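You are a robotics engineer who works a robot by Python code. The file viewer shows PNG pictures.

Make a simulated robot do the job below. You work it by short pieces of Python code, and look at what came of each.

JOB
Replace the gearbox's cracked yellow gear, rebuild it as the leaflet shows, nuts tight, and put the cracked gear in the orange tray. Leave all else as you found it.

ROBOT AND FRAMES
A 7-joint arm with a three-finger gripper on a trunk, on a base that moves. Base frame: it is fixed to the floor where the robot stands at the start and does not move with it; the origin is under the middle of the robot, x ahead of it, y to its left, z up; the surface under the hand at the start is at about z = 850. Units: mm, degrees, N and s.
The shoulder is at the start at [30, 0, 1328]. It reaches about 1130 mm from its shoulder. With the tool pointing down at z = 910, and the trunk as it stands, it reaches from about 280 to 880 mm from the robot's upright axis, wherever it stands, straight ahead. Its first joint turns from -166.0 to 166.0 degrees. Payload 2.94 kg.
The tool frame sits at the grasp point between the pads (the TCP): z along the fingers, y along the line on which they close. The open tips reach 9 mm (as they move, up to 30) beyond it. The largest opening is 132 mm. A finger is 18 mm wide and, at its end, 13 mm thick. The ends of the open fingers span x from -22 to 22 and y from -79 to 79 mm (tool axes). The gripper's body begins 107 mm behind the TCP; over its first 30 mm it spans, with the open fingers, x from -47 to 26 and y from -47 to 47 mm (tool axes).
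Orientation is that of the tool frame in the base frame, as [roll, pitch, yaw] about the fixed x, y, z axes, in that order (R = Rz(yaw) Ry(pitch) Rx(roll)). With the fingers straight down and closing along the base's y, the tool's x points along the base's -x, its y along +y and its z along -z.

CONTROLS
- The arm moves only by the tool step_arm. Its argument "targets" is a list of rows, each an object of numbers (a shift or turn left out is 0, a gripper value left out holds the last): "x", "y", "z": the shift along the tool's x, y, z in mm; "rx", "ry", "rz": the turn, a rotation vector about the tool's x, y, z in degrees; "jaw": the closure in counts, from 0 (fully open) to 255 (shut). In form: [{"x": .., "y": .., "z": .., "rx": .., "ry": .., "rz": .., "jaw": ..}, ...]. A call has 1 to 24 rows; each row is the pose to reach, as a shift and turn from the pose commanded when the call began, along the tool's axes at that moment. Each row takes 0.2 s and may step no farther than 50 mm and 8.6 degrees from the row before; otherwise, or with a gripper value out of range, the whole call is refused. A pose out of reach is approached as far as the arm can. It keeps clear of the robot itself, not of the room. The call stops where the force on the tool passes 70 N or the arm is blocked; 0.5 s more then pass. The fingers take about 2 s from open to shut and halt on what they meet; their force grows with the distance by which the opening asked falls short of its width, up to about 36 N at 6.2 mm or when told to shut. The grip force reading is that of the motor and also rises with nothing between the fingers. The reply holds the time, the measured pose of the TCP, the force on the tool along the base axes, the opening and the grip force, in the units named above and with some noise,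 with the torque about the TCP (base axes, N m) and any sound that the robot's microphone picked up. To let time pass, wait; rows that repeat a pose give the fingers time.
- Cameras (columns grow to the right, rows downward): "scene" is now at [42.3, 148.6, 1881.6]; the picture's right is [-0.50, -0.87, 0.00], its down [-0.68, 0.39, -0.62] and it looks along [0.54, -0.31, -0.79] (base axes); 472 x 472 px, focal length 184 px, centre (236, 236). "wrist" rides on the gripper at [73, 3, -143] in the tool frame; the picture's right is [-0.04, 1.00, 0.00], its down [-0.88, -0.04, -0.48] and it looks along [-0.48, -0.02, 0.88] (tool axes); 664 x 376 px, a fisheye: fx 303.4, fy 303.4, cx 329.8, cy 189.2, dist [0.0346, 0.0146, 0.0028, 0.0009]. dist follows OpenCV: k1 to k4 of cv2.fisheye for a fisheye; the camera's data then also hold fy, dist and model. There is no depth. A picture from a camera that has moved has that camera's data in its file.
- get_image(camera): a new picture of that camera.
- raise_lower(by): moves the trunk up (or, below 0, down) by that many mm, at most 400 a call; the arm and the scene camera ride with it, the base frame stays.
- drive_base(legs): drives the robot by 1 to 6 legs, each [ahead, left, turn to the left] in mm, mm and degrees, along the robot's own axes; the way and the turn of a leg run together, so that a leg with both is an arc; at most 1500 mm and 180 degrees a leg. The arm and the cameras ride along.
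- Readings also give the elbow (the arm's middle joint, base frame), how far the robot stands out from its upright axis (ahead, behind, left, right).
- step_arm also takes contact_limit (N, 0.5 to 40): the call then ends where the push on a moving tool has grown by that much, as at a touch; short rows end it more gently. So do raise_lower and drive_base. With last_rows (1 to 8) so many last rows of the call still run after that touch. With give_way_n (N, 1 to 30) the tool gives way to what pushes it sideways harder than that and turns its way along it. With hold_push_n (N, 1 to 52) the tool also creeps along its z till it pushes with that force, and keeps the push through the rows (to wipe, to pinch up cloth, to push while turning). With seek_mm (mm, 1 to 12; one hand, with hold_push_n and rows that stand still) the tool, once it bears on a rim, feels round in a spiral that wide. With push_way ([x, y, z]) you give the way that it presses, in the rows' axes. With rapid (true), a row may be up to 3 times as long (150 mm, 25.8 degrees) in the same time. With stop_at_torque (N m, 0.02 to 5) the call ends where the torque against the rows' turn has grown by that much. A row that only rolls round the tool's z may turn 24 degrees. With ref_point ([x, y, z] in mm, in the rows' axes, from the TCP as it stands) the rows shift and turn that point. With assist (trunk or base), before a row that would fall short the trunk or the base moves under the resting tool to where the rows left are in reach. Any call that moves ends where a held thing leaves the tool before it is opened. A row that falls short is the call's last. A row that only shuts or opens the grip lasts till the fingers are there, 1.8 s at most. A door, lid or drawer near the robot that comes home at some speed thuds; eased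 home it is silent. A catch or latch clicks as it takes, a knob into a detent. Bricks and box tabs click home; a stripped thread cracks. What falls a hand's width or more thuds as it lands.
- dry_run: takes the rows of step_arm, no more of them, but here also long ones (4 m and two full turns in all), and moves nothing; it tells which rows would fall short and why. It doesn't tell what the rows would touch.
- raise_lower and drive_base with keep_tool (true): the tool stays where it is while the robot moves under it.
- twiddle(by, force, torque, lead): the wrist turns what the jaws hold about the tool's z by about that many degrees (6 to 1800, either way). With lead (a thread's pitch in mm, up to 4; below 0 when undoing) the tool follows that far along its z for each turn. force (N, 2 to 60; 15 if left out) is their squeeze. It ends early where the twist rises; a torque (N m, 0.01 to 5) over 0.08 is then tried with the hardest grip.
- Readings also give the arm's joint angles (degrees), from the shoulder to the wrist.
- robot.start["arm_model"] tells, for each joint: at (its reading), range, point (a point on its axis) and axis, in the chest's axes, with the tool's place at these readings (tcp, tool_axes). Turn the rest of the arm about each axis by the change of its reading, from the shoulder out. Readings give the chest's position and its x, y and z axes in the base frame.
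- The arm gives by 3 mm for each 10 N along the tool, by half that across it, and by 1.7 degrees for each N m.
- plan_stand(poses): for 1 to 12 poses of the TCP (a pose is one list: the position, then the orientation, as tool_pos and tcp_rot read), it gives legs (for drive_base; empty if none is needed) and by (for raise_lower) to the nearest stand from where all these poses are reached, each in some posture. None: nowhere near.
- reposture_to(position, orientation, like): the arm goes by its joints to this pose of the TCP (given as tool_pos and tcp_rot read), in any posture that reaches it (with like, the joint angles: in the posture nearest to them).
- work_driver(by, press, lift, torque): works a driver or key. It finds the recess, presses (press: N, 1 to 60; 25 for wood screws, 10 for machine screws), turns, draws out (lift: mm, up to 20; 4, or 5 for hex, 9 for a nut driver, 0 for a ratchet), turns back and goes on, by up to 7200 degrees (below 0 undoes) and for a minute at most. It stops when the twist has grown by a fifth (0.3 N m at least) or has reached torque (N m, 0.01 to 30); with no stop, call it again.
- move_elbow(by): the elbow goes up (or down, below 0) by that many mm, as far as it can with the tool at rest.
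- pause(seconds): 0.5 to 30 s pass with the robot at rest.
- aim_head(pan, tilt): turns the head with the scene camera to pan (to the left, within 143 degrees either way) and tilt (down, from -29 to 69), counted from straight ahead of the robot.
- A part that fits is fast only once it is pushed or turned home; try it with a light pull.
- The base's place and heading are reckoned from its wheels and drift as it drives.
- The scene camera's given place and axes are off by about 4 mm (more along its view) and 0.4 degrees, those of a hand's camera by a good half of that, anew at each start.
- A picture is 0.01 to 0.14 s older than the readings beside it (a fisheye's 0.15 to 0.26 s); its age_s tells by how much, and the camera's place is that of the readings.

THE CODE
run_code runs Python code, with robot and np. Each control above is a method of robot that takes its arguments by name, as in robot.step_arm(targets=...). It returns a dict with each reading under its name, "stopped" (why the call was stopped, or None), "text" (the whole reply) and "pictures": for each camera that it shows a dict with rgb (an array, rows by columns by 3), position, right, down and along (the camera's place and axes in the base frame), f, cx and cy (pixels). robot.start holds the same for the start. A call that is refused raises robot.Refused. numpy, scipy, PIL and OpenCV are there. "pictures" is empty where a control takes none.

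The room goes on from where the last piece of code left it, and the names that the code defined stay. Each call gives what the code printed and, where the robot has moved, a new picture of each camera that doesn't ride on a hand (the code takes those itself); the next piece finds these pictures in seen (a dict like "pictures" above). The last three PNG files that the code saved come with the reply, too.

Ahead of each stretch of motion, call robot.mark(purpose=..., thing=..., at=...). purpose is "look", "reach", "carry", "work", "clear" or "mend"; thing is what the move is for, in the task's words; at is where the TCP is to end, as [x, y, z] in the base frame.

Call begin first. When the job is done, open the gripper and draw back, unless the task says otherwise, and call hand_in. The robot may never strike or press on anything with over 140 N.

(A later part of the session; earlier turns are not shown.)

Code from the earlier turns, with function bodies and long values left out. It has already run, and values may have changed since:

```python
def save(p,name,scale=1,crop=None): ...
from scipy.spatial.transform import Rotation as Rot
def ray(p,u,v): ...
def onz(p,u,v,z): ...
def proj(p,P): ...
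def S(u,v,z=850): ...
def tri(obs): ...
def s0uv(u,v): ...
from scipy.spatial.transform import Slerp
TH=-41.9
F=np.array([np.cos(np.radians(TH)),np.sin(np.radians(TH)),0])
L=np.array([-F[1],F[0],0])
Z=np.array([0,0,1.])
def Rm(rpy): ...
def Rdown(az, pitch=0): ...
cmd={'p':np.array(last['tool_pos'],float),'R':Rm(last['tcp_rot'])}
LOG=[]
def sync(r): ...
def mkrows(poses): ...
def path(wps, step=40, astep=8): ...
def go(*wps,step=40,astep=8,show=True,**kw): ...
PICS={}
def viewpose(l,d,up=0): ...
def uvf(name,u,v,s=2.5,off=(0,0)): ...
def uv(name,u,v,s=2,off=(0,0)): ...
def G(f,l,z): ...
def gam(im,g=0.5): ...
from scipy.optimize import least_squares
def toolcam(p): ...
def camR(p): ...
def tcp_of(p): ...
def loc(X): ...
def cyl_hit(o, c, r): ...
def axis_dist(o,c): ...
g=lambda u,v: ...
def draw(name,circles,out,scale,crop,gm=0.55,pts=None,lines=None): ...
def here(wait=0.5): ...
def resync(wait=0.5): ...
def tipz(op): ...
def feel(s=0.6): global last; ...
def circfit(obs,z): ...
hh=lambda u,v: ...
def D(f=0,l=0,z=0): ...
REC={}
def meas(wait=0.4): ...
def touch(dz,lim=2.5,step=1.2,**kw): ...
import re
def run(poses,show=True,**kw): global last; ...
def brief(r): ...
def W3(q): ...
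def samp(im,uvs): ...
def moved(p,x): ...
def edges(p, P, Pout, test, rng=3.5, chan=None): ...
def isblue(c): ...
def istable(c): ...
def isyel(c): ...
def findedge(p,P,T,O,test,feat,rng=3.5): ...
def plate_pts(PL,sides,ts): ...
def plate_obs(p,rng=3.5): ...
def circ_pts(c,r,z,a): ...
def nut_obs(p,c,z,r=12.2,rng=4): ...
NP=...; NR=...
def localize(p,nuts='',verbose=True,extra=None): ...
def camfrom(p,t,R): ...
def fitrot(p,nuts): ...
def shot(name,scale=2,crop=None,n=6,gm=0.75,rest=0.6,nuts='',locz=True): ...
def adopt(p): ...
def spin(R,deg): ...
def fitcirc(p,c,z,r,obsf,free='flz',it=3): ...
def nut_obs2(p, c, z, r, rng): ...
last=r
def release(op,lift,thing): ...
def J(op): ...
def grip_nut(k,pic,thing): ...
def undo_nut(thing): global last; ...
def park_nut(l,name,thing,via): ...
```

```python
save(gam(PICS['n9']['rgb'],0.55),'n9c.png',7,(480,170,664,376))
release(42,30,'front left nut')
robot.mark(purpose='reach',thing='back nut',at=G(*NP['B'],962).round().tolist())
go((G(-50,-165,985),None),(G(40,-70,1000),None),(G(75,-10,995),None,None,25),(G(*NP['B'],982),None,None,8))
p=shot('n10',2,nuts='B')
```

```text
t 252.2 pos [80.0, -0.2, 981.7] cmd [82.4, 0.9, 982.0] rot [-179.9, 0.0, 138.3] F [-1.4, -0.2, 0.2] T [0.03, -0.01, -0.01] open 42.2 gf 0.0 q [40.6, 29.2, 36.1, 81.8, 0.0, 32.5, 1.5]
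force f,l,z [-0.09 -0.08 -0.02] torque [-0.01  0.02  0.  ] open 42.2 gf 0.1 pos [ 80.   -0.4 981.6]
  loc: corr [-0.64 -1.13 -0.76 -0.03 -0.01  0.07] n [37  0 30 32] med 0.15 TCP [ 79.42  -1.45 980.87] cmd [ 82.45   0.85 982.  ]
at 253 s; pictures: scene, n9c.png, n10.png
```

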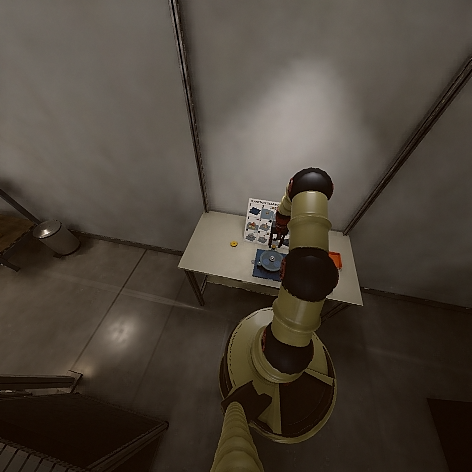

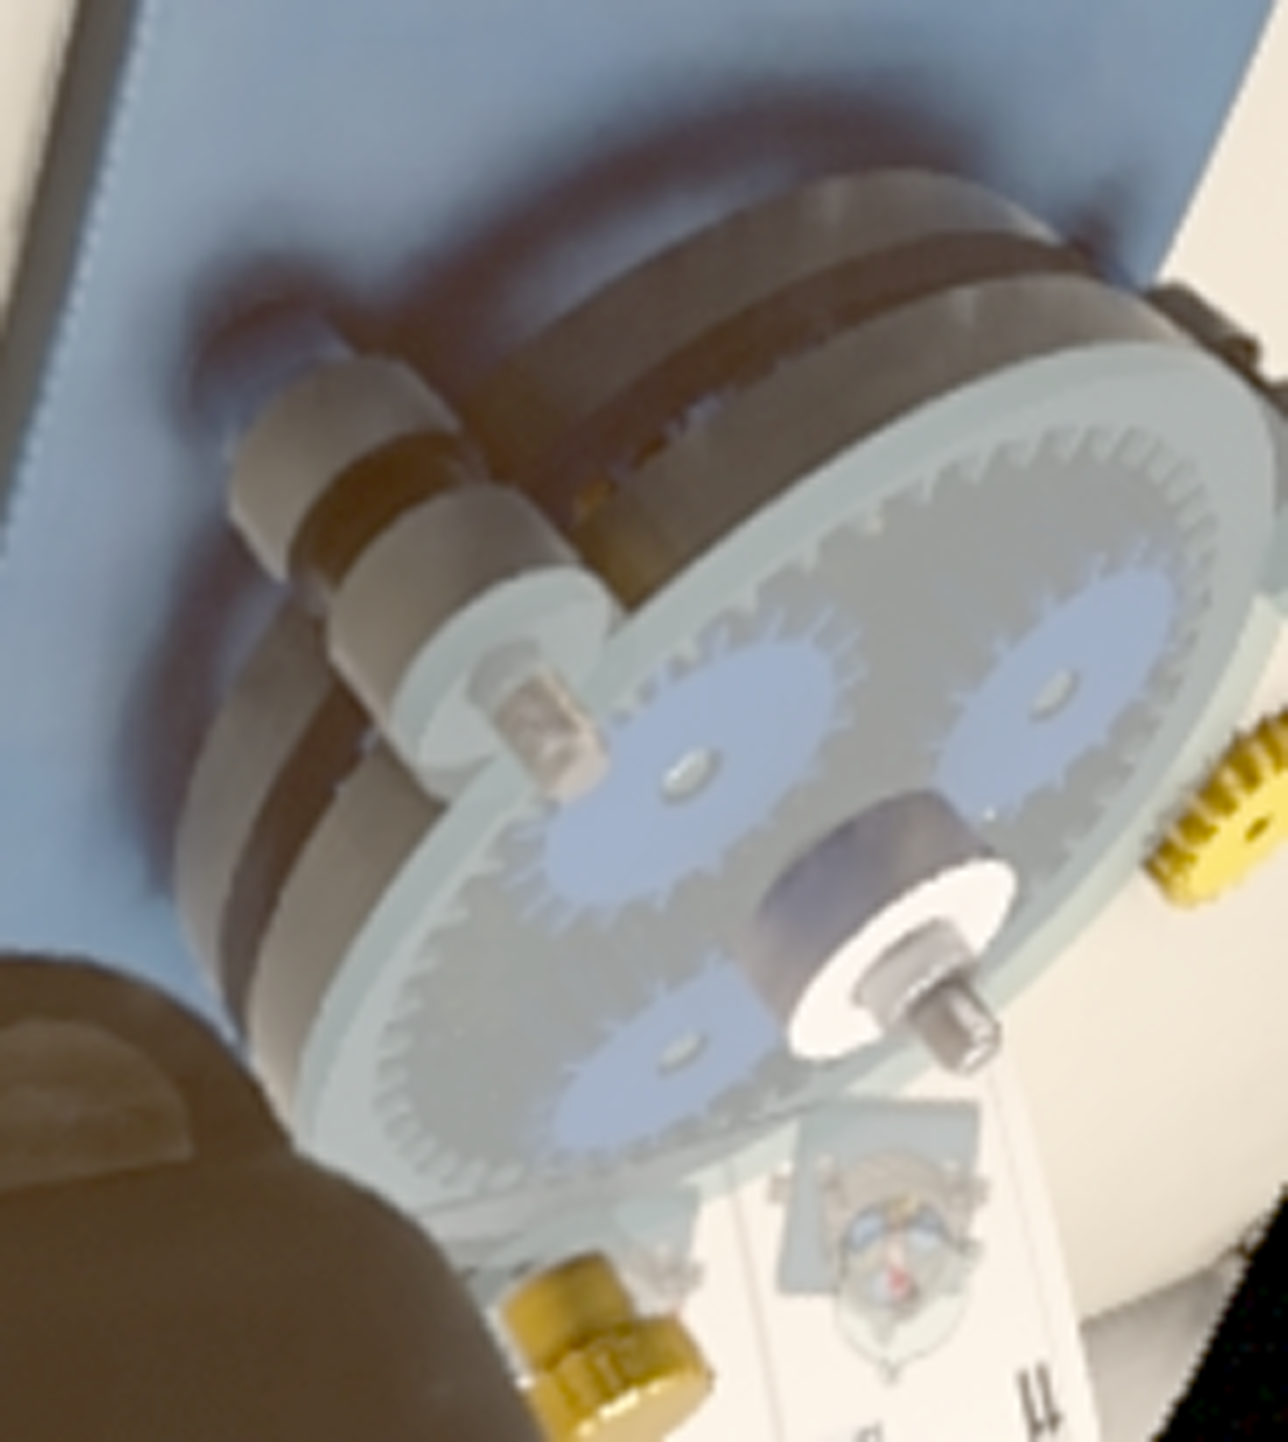

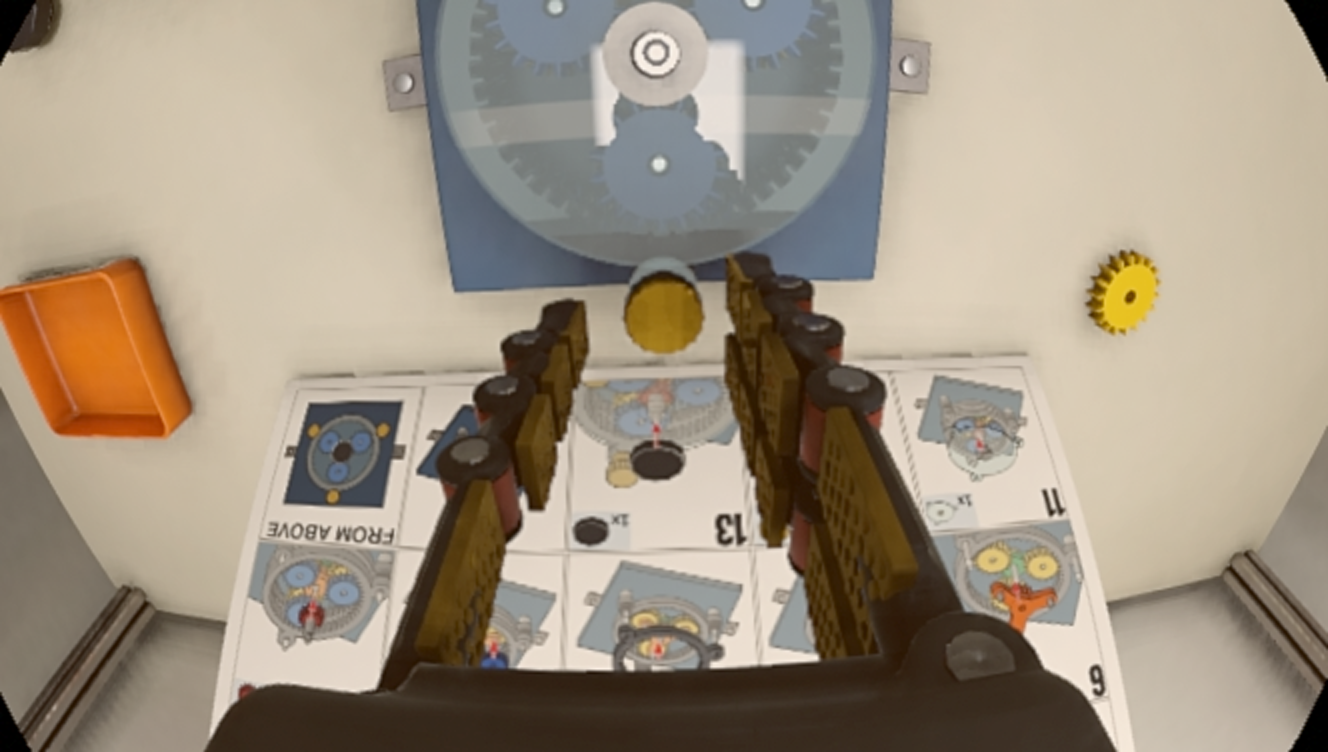

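```python
grip_nut('B','n10','back nut')
p=shot('n11',0)
undo_nut('back nut')
p=shot('n12',4,(190,60,470,300))
```

```text
t 254.8 pos [83.9, 0.6, 960.4] cmd [82.4, 0.6, 961.0] rot [-180.0, 0.0, 138.2] F [-0.2, 1.9, -0.2] T [-0.03, -0.01, -0.08] open 25.6 gf 35.6 q [40.5, 31.7, 36.5, 80.2, 0.2, 31.4, 1.5]
force f,l,z [ 0.21  2.57 -0.02] torque [ 0.03  0.01 -0.05] open 25.6 gf 35.7 pos [ 83.9   0.6 960.4]
  loc: corr [-1.37 -0.23 -0.19  0.01  0.01 -0.  ] n [35  0 28 31] med 0.08 TCP [ 82.54   0.39 960.19] cmd [ 82.45   0.55 961.  ]
t 327.5 pos [83.6, 2.4, 963.8] cmd [83.6, 2.4, 963.8] rot [-179.2, 0.4, -70.7] F [-0.1, -0.1, -0.1] T [-0.01, -0.02, -0.01] open 38.5 gf 0.1 q [40.8, 31.0, 36.7, 80.3, 2.0, 31.7, -151.5]
  >> mean force: [0.29, 0.42, 0.06]
  >> fingers rolled: -1050.0
  >> strokes: 7
t 395.4 pos [83.7, 1.1, 965.5] cmd [83.7, 1.1, 965.5] rot [-179.7, 1.3, -73.3] F [0.1, -0.2, 0.9] T [0.02, 0.02, -0.01] open 38.5 gf 0.1 q [40.9, 30.6, 37.7, 79.1, 1.8, 33.2, -148.6]
  >> mean force: [0.74, 0.36, -0.13]
  >> fingers rolled: -700.0
  >> strokes: 7
force f,l,z [ 0.22  0.19 -0.3 ] torque [ 0.02  0.01 -0.04] open 38.5 gf 0.1 pos [ 83.7   1.1 965.5]
  loc: corr [-0.01 -1.83  0.94 -0.02  0.01 -0.02] n [ 0  0  7 52] med 0.04 TCP [ 83.7   -0.8  966.42] cmd [ 83.69   1.06 965.5 ]
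at 396 s; pictures: scene, n12.png
```

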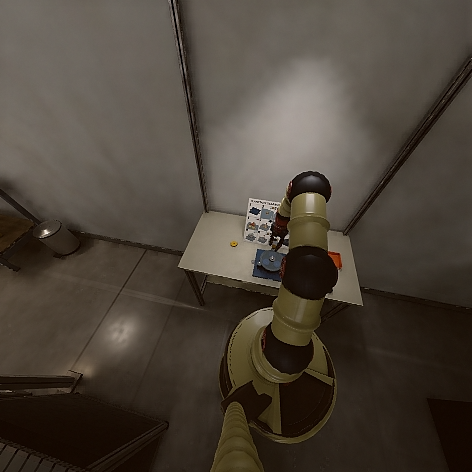

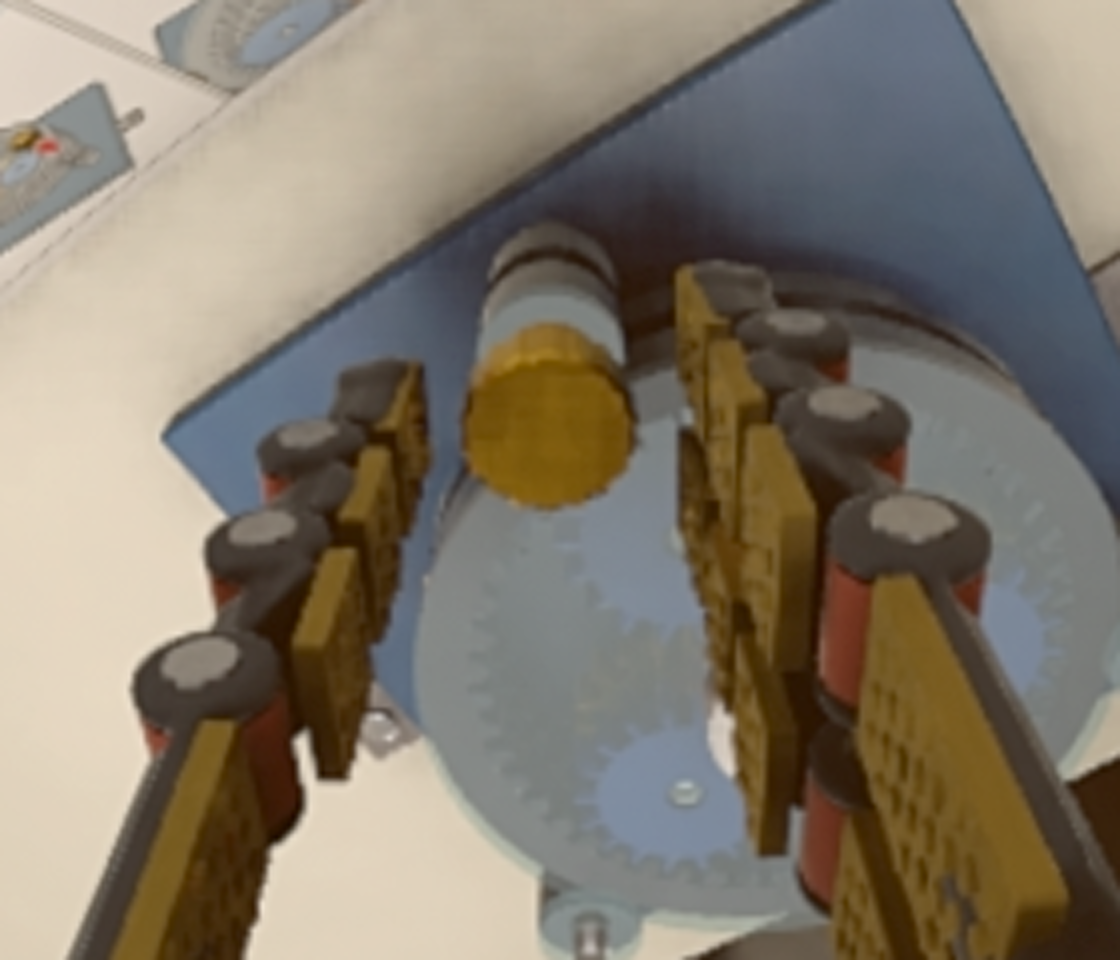

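```python
p=PICS['n12']
for z in (946,948,950): print(z,loc(onz(*uv('n12',549,433,4,(190,60)),z)).round(1))
def azof(R): return np.degrees(np.arctan2(-R[1,0],-R[0,0]))
cmd['p']=p['tcp'].copy(); cmd['R']=p['R'].copy()
robot.mark(purpose='mend',thing='back nut',at=G(*NP['B'],972).round().tolist())
go((G(*NP['B'],966),Rdown(azof(cmd['R']))),(None,None,255))
feel()
go((D(z=5),None),step=1,contact_limit=6)
feel()
```

```text
946 [ 82.4   0.9 946. ]
948 [ 83.2   0.3 948. ]
950 [ 84.   -0.2 950. ]
t 397.4 pos [83.5, 3.4, 965.5] cmd [82.4, 0.9, 966.0] rot [-179.8, -0.1, -73.3] F [-0.9, -0.1, 0.1] T [-0.03, -0.01, -0.04] open 25.7 gf 29.4 q [40.4, 29.9, 38.2, 79.8, 0.3, 31.6, -146.9]
force f,l,z [-0.82 -0.56 -0.38] torque [ 0.02 -0.01 -0.04] open 25.7 gf 35.6 pos [ 83.4   3.5 965.5]
t 399.2 pos [83.2, 3.1, 965.7] cmd [82.4, 0.9, 965.7] rot [-179.7, -0.2, -73.3] F [-0.7, 0.9, -0.2] T [0.02, -0.02, 0.01] open 25.7 gf 36.0 q [40.5, 29.8, 38.3, 79.9, 0.5, 31.5, -147.1]
  >> stopped in row 4: the force on the tool changed by as much as was asked; the commanded pose now lies on the row's line, as far along as the tool got
force f,l,z [0.93 0.86 0.12] torque [ 0.03 -0.02 -0.03] open 25.7 gf 36.1 pos [ 83.2   3.1 965.5]
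at 400 s; pictures: scene
```

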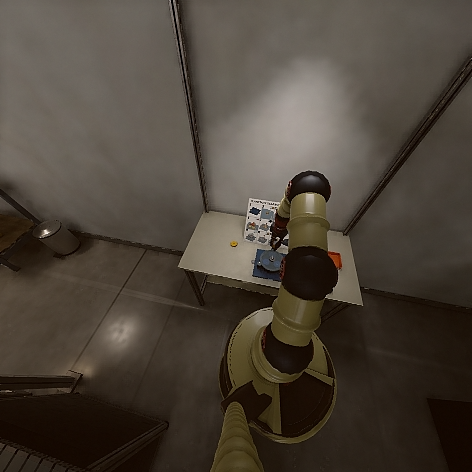

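```python
def roll(deg,dz=0,jaw=None,per=20,shift=None,**kw):
    n=int(np.ceil(abs(deg)/per)); p0=cmd['p'].copy(); R0=cmd['R'].copy(); s=np.zeros(3) if shift is None else shift
    rows=[]
    for i in range(1,n+1):
        d=R0.T@((dz*Z+s)*i/n)
        row=dict(x=float(d[0]),y=float(d[1]),z=float(d[2]),rz=deg*i/n)
        if jaw is not None: row['jaw']=jaw
        rows.append(row)
    global last
    r=robot.step_arm(targets=rows,**kw); last=r; LOG.append(r['text'])
    if r['stopped']:
        a=azof(R0)-azof(Rm(r['tcp_rot'])); a=(a+180)%360-180
        m=re.search(r'row (\d+)',r['stopped']); a0=deg*(int(m.group(1))-0.5)/n if m else deg/2
        a+=360*round((a0-a)/360); k=a/deg
        cmd['p']=p0+(dz*Z+s)*k; cmd['R']=spin(R0,a); print('turned',round(a,1))
        if "row's line" not in r['stopped']: sync(r)
    else: cmd['p']=p0+dz*Z+s; cmd['R']=spin(R0,deg)
    brief(r); return r
go((None,None,J(40)),show=False)
roll(170)
p=shot('n13',4,(190,60,470,300))
print(fitcirc(p,NP['B'],946,NR,nut_obs2,'z'),fitcirc(p,NP['B'],946,NR,nut_obs2,'flz'))
```

```text
t 403.1 pos [83.4, 2.3, 966.7] cmd [82.4, 0.9, 965.7] rot [-180.0, 0.1, 116.2] F [0.4, 0.2, 0.2] T [0.01, -0.03, 0.02] open 40.4 gf 0.1 q [40.3, 30.1, 38.0, 79.8, 0.1, 31.7, 23.7]
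force f,l,z [ 0.08  0.19 -0.04] torque [-0.01 -0.02 -0.02] open 40.4 gf 0.1 pos [ 83.4   2.3 966.5]
  loc: corr [-2.63 -0.62 -1.11  0.01  0.06  0.09] n [24  0 27 27] med 0.07 TCP [ 80.7    1.68 965.36] cmd [ 82.45   0.85 965.7 ]
(array([ 82.45,   0.85, 947.3 ,  12.48]), 35, np.float64(0.28)) (array([ 85.93,  -1.17, 940.19,  12.48]), 35, np.float64(0.2))
at 404 s; pictures: scene, n13.png
```

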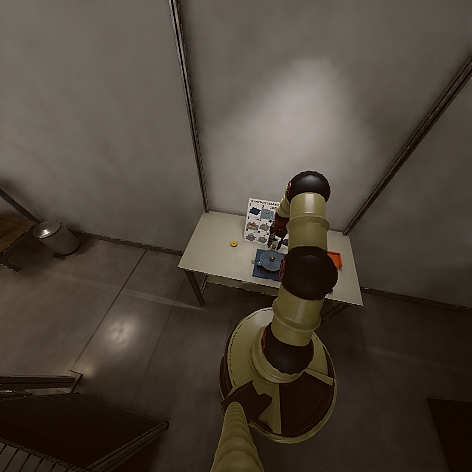

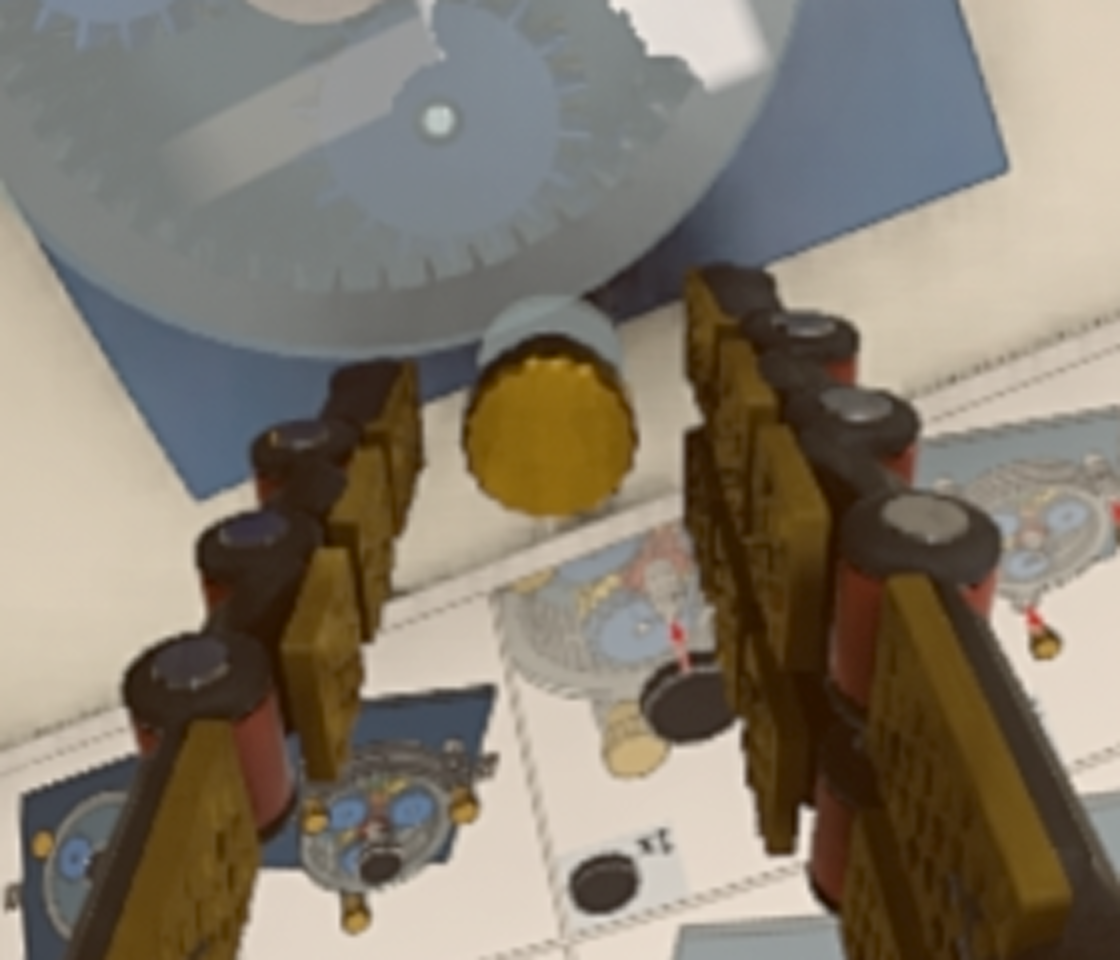

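```python
roll(110,shift=0.8*F-0.6*L)
go((None,None,255))
feel()
robot.mark(purpose='work',thing='back nut',at=D(z=8).round().tolist())
roll(-160,dz=2.0,per=16)
feel()
```

```text
t 405.3 pos [83.1, 0.1, 966.9] cmd [83.2, 0.3, 965.7] rot [179.9, 0.1, 6.6] F [0.0, -1.1, -0.1] T [0.02, 0.05, -0.01] open 40.4 gf 0.0 q [40.4, 30.3, 37.9, 79.6, -0.1, 32.0, 133.5]
t 406.4 pos [83.0, 0.3, 966.7] cmd [83.2, 0.3, 965.7] rot [180.0, 0.2, 6.6] F [0.3, 0.1, 0.2] T [0.01, 0.01, 0.01] open 25.5 gf 35.6 q [40.4, 30.3, 37.9, 79.5, 0.0, 32.1, 133.4]
  >> mean force: [0.04, 0.11, 0.2]
force f,l,z [-0.62  0.05  0.09] torque [0.   0.06 0.02] open 25.5 gf 36.2 pos [ 83.    0.3 966.7]
t 409.7 pos [82.4, -0.2, 968.3] cmd [83.2, 0.3, 967.7] rot [-179.9, 0.1, 166.8] F [0.6, 0.5, -0.9] T [0.05, -0.02, 0.01] open 25.5 gf 35.8 q [40.5, 29.9, 37.8, 79.9, 0.3, 32.0, -27.2]
force f,l,z [ 0.94  1.71 -0.71] torque [ 0.08 -0.06  0.  ] open 25.5 gf 36.0 pos [ 82.4  -0.2 968.3]
at 410 s; pictures: scene
```

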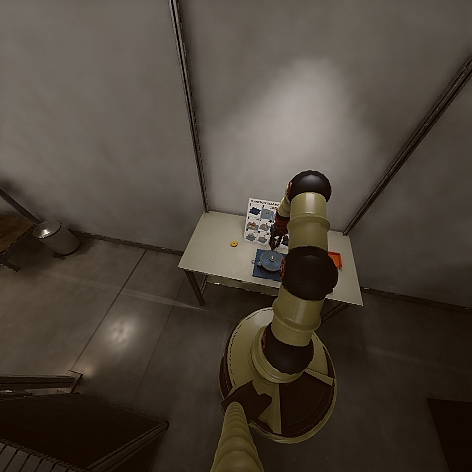

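```python
go((D(z=8),None),step=1.3,contact_limit=6)
p=shot('n14',4,(190,60,470,300))
```

```text
t 412.1 pos [82.9, 1.5, 977.0] cmd [83.2, 0.3, 975.7] rot [-180.0, 0.0, 166.7] F [-0.2, -0.1, -0.6] T [0.01, -0.04, 0.01] open 25.5 gf 35.7 q [40.4, 29.2, 37.6, 80.3, 0.1, 32.7, -26.8]
force f,l,z [-0.22  0.25 -0.65] torque [0.01 0.01 0.01] open 25.5 gf 35.8 pos [ 83.1   1.4 977. ]
  loc: corr [-2.07 -1.32 -0.71 -0.    0.01  0.02] n [27  0 36 26] med 0.08 TCP [ 81.04   0.05 976.28] cmd [ 83.25   0.25 975.7 ]
at 413 s; pictures: scene, n14.png
```

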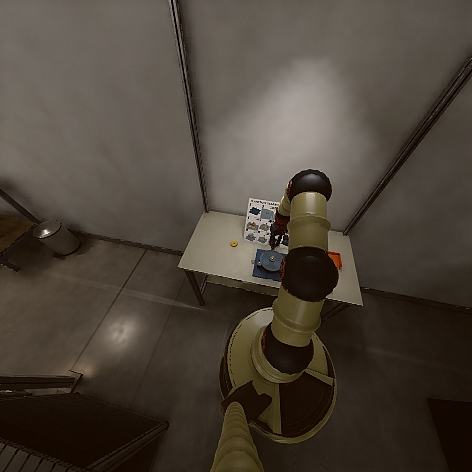

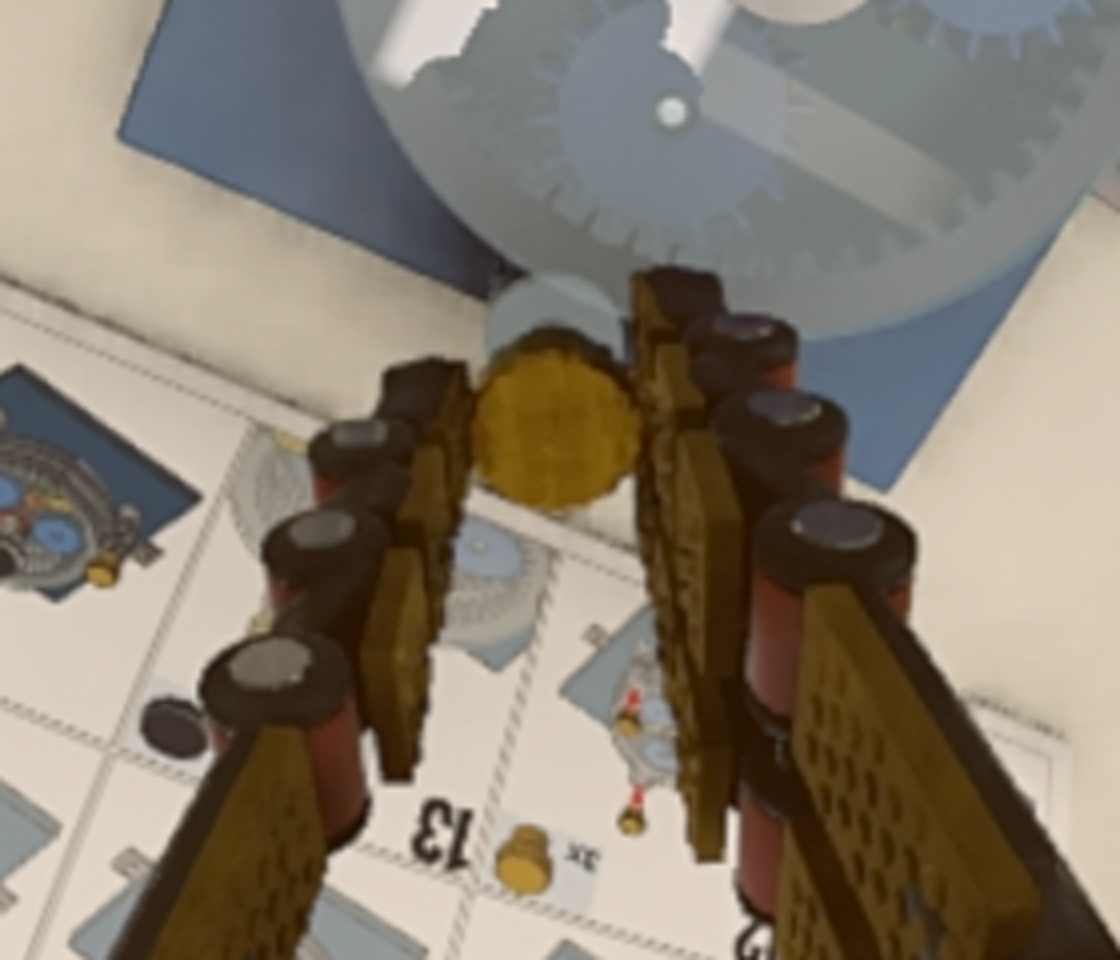

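```python
park_nut(-162,'nut3_table','back nut',[(G(50,-50,1005),.3),(G(-40,-135,985),.8)])
p=shot('n15',0)
release(42,40,'back nut')
robot.mark(purpose='reach',thing='cover',at=G(0.3,1.5,955).round().tolist())
go((G(-70,-120,990),None,J(50)),(G(-15,-20,1000),None),(G(0.3,1.5,990),None,None,10))
p=shot('c1',2)
save(gam(p['rgb'],0.7),'c1c.png',5,(200,20,470,280))
```

```text
t 418.4 pos [-95.1, -160.1, 891.3] cmd [-95.0, -162.0, 891.3] rot [-179.8, -0.1, 138.2] F [-0.5, 0.7, -0.7] T [0.04, 0.01, 0.02] open 25.5 gf 36.1 q [61.0, 22.7, 50.5, 95.1, -0.5, 11.4, -18.4]
  >> stopped in row 8: the force on the tool changed by as much as was asked; the commanded pose now lies on the row's line, as far along as the tool got
force f,l,z [ 0.09  0.05 -0.68] torque [ 0.03 -0.02  0.04] open 25.5 gf 35.4 pos [ -95.1 -160.1  891.4]
  loc: corr [ 0.    0.53  0.87  0.01 -0.03  0.01] n [ 0  0 19  0] med 0.05 TCP [ -95.02 -159.53  892.29] cmd [ -95.  -162.   891.3]
t 422.9 pos [-1.8, 3.5, 991.1] cmd [0.3, 1.5, 990.0] rot [180.0, 0.1, 138.1] F [0.5, -0.8, 0.4] T [-0.04, -0.01, -0.01] open 50.3 gf 0.1 q [39.8, 18.4, 42.1, 93.0, 0.2, 26.0, 2.2]
force f,l,z [ 0.18 -0.02  0.28] torque [ 0.01 -0.01 -0.01] open 50.3 gf 0.0 pos [ -1.6   3.6 991. ]
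  loc: corr [-0.04  0.24 -0.93  0.03  0.02 -0.02] n [ 3 46 28 36] med 0.09 TCP [ -1.69   3.8  990.03] cmd [  0.3   1.5 990. ]
at 423 s; pictures: scene, c1.png, c1c.png
```

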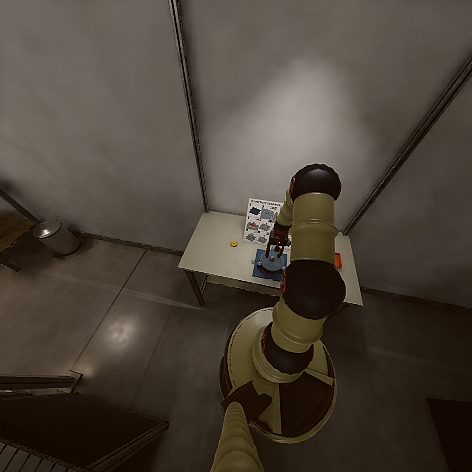

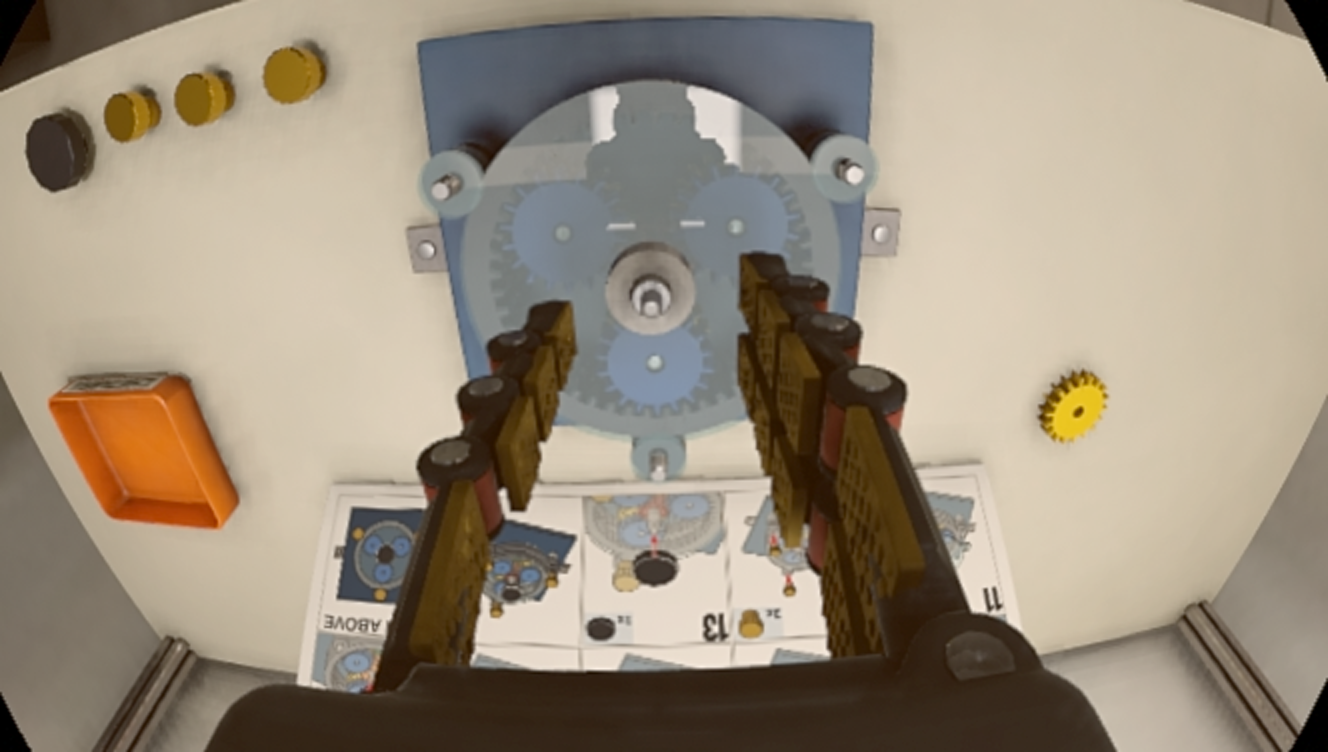

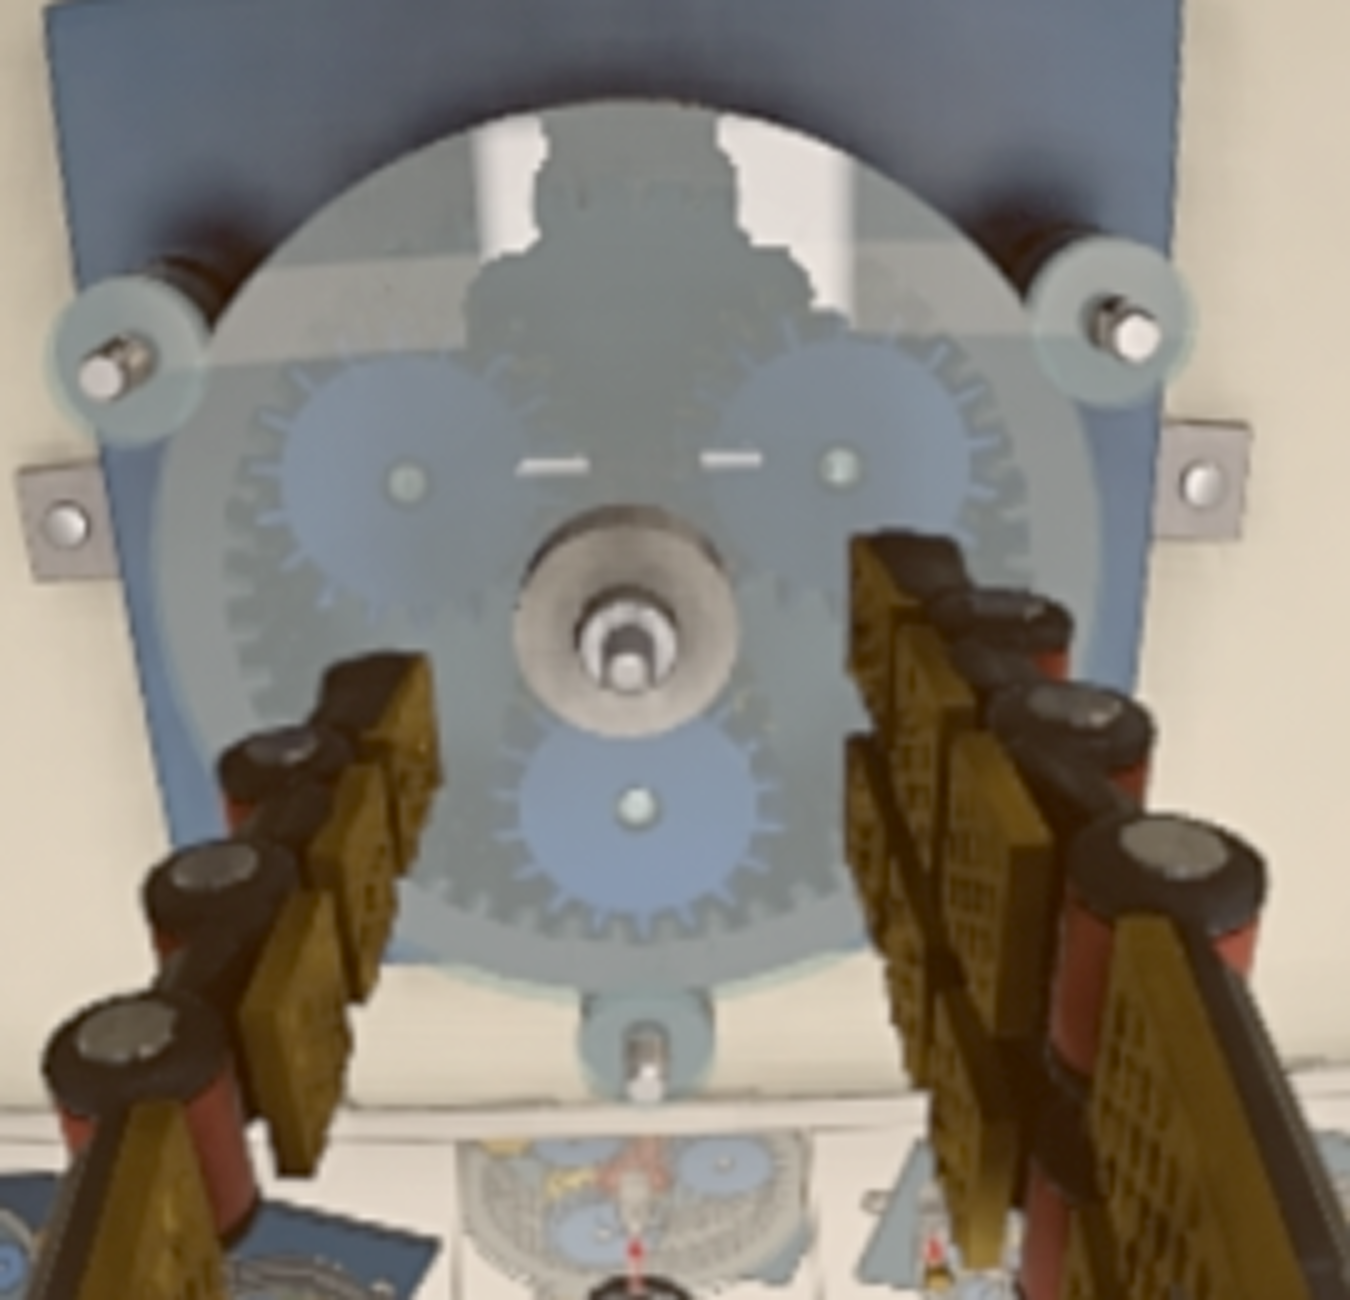

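```python
c=lambda u,v: uv('c1',u,v,5,(200,20)); n9=lambda u,v: uv('n9',u,v,7,(480,170))
CEN=np.mean([NP[k] for k in 'RLB'],0); print('centre',CEN)
def zon(o,fl):
    p,u,v=o; s=least_squares(lambda z: proj(p,W3([fl[0],fl[1],z[0]]))-[u,v],[920.]); return s.x[0].round(1),s.fun.round(1)
print('shaft top',zon(c(627,672),CEN),zon(n9(978,1049),CEN))
print('shaft shoulder',zon(c(627,642),CEN),zon(n9(928,985),CEN))
print('hub top',zon(c(626,633),CEN),zon(n9(902,958),CEN))
print('stud top',zon(c(101,378),NP['R']),zon(c(1134,338),NP['L']),zon(c(647,1086),NP['B']),zon(n9(575,772),NP['R']))
print('lug top',zon(c(125,361),NP['R']),zon(c(1114,323),NP['L']),zon(n9(515,690),NP['R']))
print('pins',[loc(tri(o)[0]).round(1) for o in ([c(406,483),n9(690,775)],[c(838,467),n9(1056,693)],[c(636,806),n9(682,1052)])])
cw=W3([CEN[0],CEN[1],0])
print('ring z',[cyl_hit(n9(u,v),cw,72)[2].round(1) for u,v in [(700,232),(745,300),(770,345),(815,470)]])
cR=W3([*NP['R'],0]); print('lug z',[cyl_hit(n9(u,v),cR,12)[2].round(1) for u,v in [(285,385),(352,470),(392,517),(460,610),(480,635)]])
draw('n9',[(cw,72,875),(cw,72,889),(cw,72,899),(cw,72,913),(cw,72,919,(255,0,0)),(cw,16,919,(255,0,0)),(cw,16,933,(255,0,0)),(cR,12,875),(cR,12,889),(cR,12,899),(cR,12,913),(cR,12,919,(255,0,0))],'d.png',7,(480,170,664,376))
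```

```text
centre [0.42827878 1.53729073]
shaft top (np.float64(946.3), array([-0.3, -0. ])) (np.float64(947.0), array([ 2.5, -1.9]))
shaft shoulder (np.float64(935.2), array([-0.1, -0. ])) (np.float64(937.3), array([ 2.4, -1.9]))
hub top (np.float64(931.7), array([0.2, 0. ])) (np.float64(932.8), array([ 2.8, -2.2]))
stud top (np.float64(929.8), array([0.1, 0.2])) (np.float64(928.7), array([ 0.1, -0.2])) (np.float64(928.9), array([ 0.1, -0. ])) (np.float64(929.7), array([ 4.1, -3.2]))
lug top (np.float64(918.7), array([0.3, 0.6])) (np.float64(918.3), array([-0.2,  0.3])) (np.float64(918.6), array([ 3.7, -2.9]))
pins [array([-17.2, -31.4, 914.1]), array([-17. ,  32.8, 914.7]), array([ 38.5,   0.1, 914.3])]
ring z [np.float64(882.3), np.float64(893.6), np.float64(900.4), np.float64(916.0)]
lug z [np.float64(879.6), np.float64(894.0), np.float64(901.7), np.float64(915.2), np.float64(918.7)]
at 423 s; pictures: d.png
```

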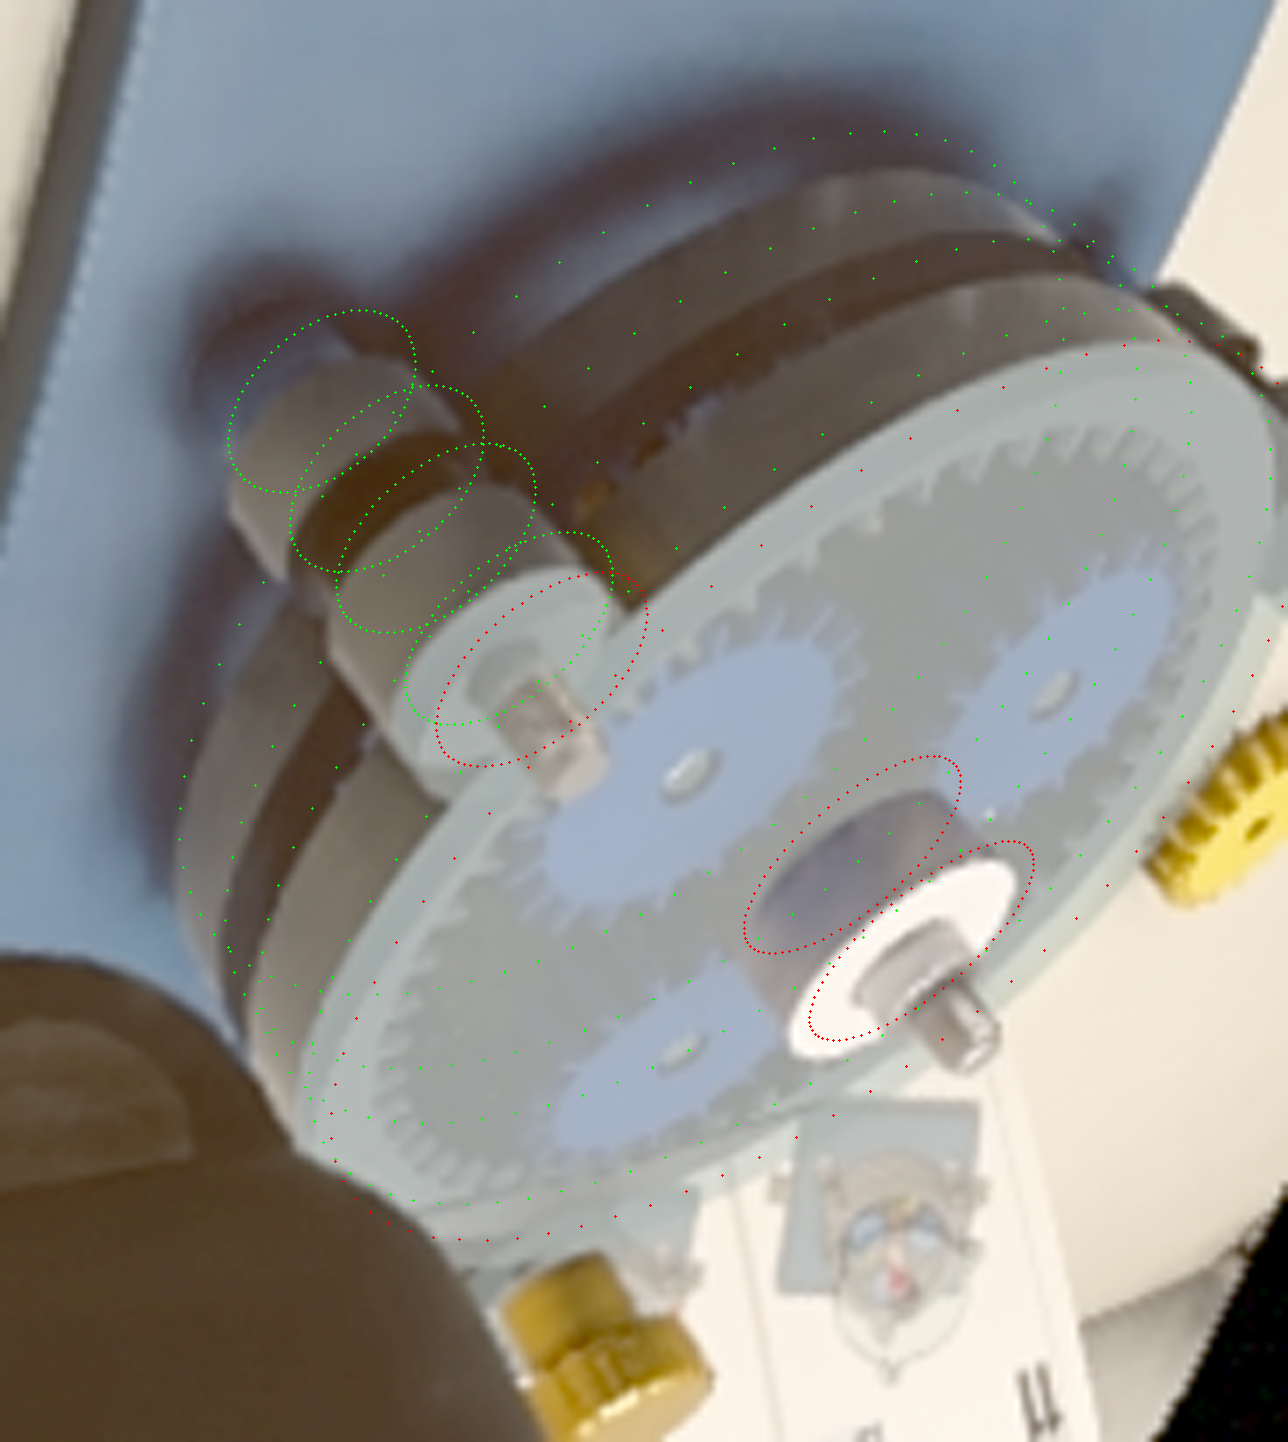

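```python
adopt(PICS['c1']); cmd['p']+=0.5*Z
go((G(*CEN,960),None,J(46)),(G(CEN[0],CEN[1]-0.3,952),None,J(44)),step=9)
p=shot('c2',4,(190,40,470,290))
```

```text
t 425.0 pos [2.8, -0.2, 950.7] cmd [0.4, 1.2, 952.0] rot [179.9, 0.0, 138.2] F [-1.1, 0.2, -0.2] T [0.02, -0.02, 0.0] open 44.1 gf 0.1 q [40.3, 23.0, 43.4, 90.1, 0.4, 23.2, 1.5]
force f,l,z [0.07 0.22 0.31] torque [-0.02  0.01  0.01] open 44.1 gf 0.1 pos [  2.8  -0.2 950.7]
  loc: corr [-0.53  0.03  0.47 -0.01 -0.01  0.03] n [ 0 11 31 40] med 0.09 TCP [  2.34  -0.08 951.19] cmd [  0.43   1.24 952.  ]
at 426 s; pictures: scene, c2.png
```

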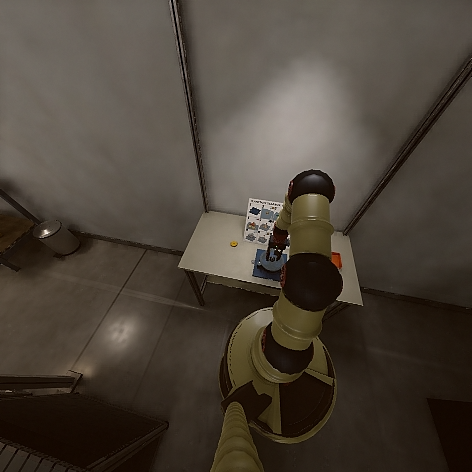

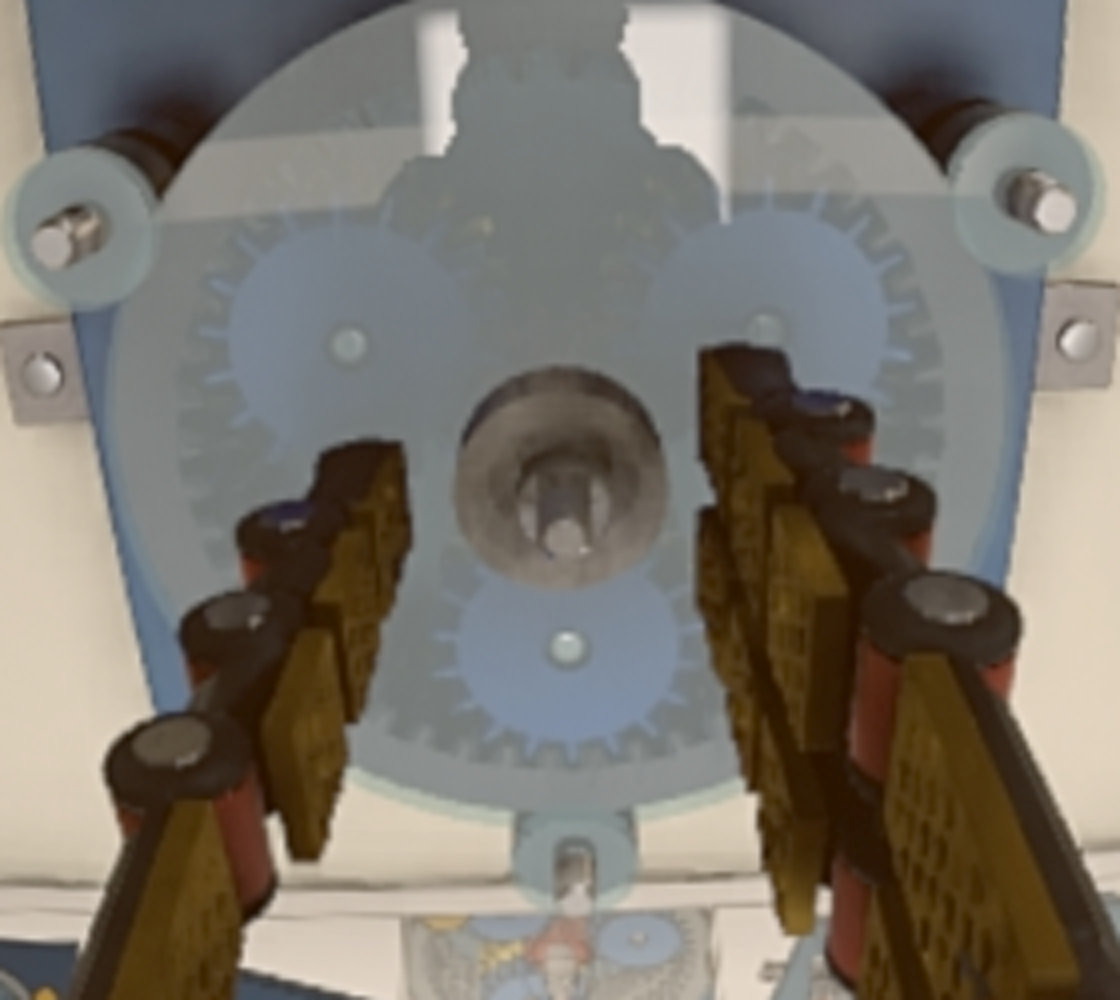

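```python
go((D(-1.3,0.9,0.6),None,J(40)),(None,None,255))
p=shot('c3',4,(190,40,470,290))
REC['cover_grip']=p
robot.mark(purpose='carry',thing='cover',at=G(-30,240,884).round().tolist())
go((D(z=14),None),step=2,contact_limit=10)
p=shot('c4',4,(190,40,470,290))
```

```text
t 426.7 pos [1.1, -0.2, 952.0] cmd [-0.9, 2.1, 952.6] rot [179.7, 0.3, 138.0] F [-1.2, 1.2, 2.6] T [-0.02, 0.04, -0.07] open 30.8 gf 30.2 q [40.3, 22.8, 43.5, 90.4, 0.7, 22.9, 1.5]
force f,l,z [-1.39  1.71  1.87] torque [-0.01  0.06 -0.18] open 30.8 gf 35.8 pos [  1.2  -0.1 952. ]
  loc: corr [-0.43  0.23 -0.32  0.01  0.    0.01] n [ 0 14 44 42] med 0.07 TCP [  0.76   0.12 951.67] cmd [ -0.87   2.14 952.6 ]
t 429.1 pos [1.3, 0.6, 966.1] cmd [-0.9, 2.1, 966.6] rot [179.9, 0.4, 138.2] F [-1.3, 0.7, 0.2] T [0.02, -0.02, 0.02] open 30.8 gf 35.9 q [40.3, 21.1, 43.0, 91.5, 0.6, 23.9, 1.3]
force f,l,z [-0.14  0.14 -0.8 ] torque [ 0.01  0.01 -0.02] open 30.8 gf 36.3 pos [  1.7   0.7 965.8]
  loc: corr [-0.93 -0.18 -0.13  0.06  0.08  0.03] n [ 0 14 43 39] med 0.1 TCP [  0.5    0.52 965.55] cmd [ -0.87   2.14 966.6 ]
at 430 s; pictures: scene, c3.png, c4.png
```

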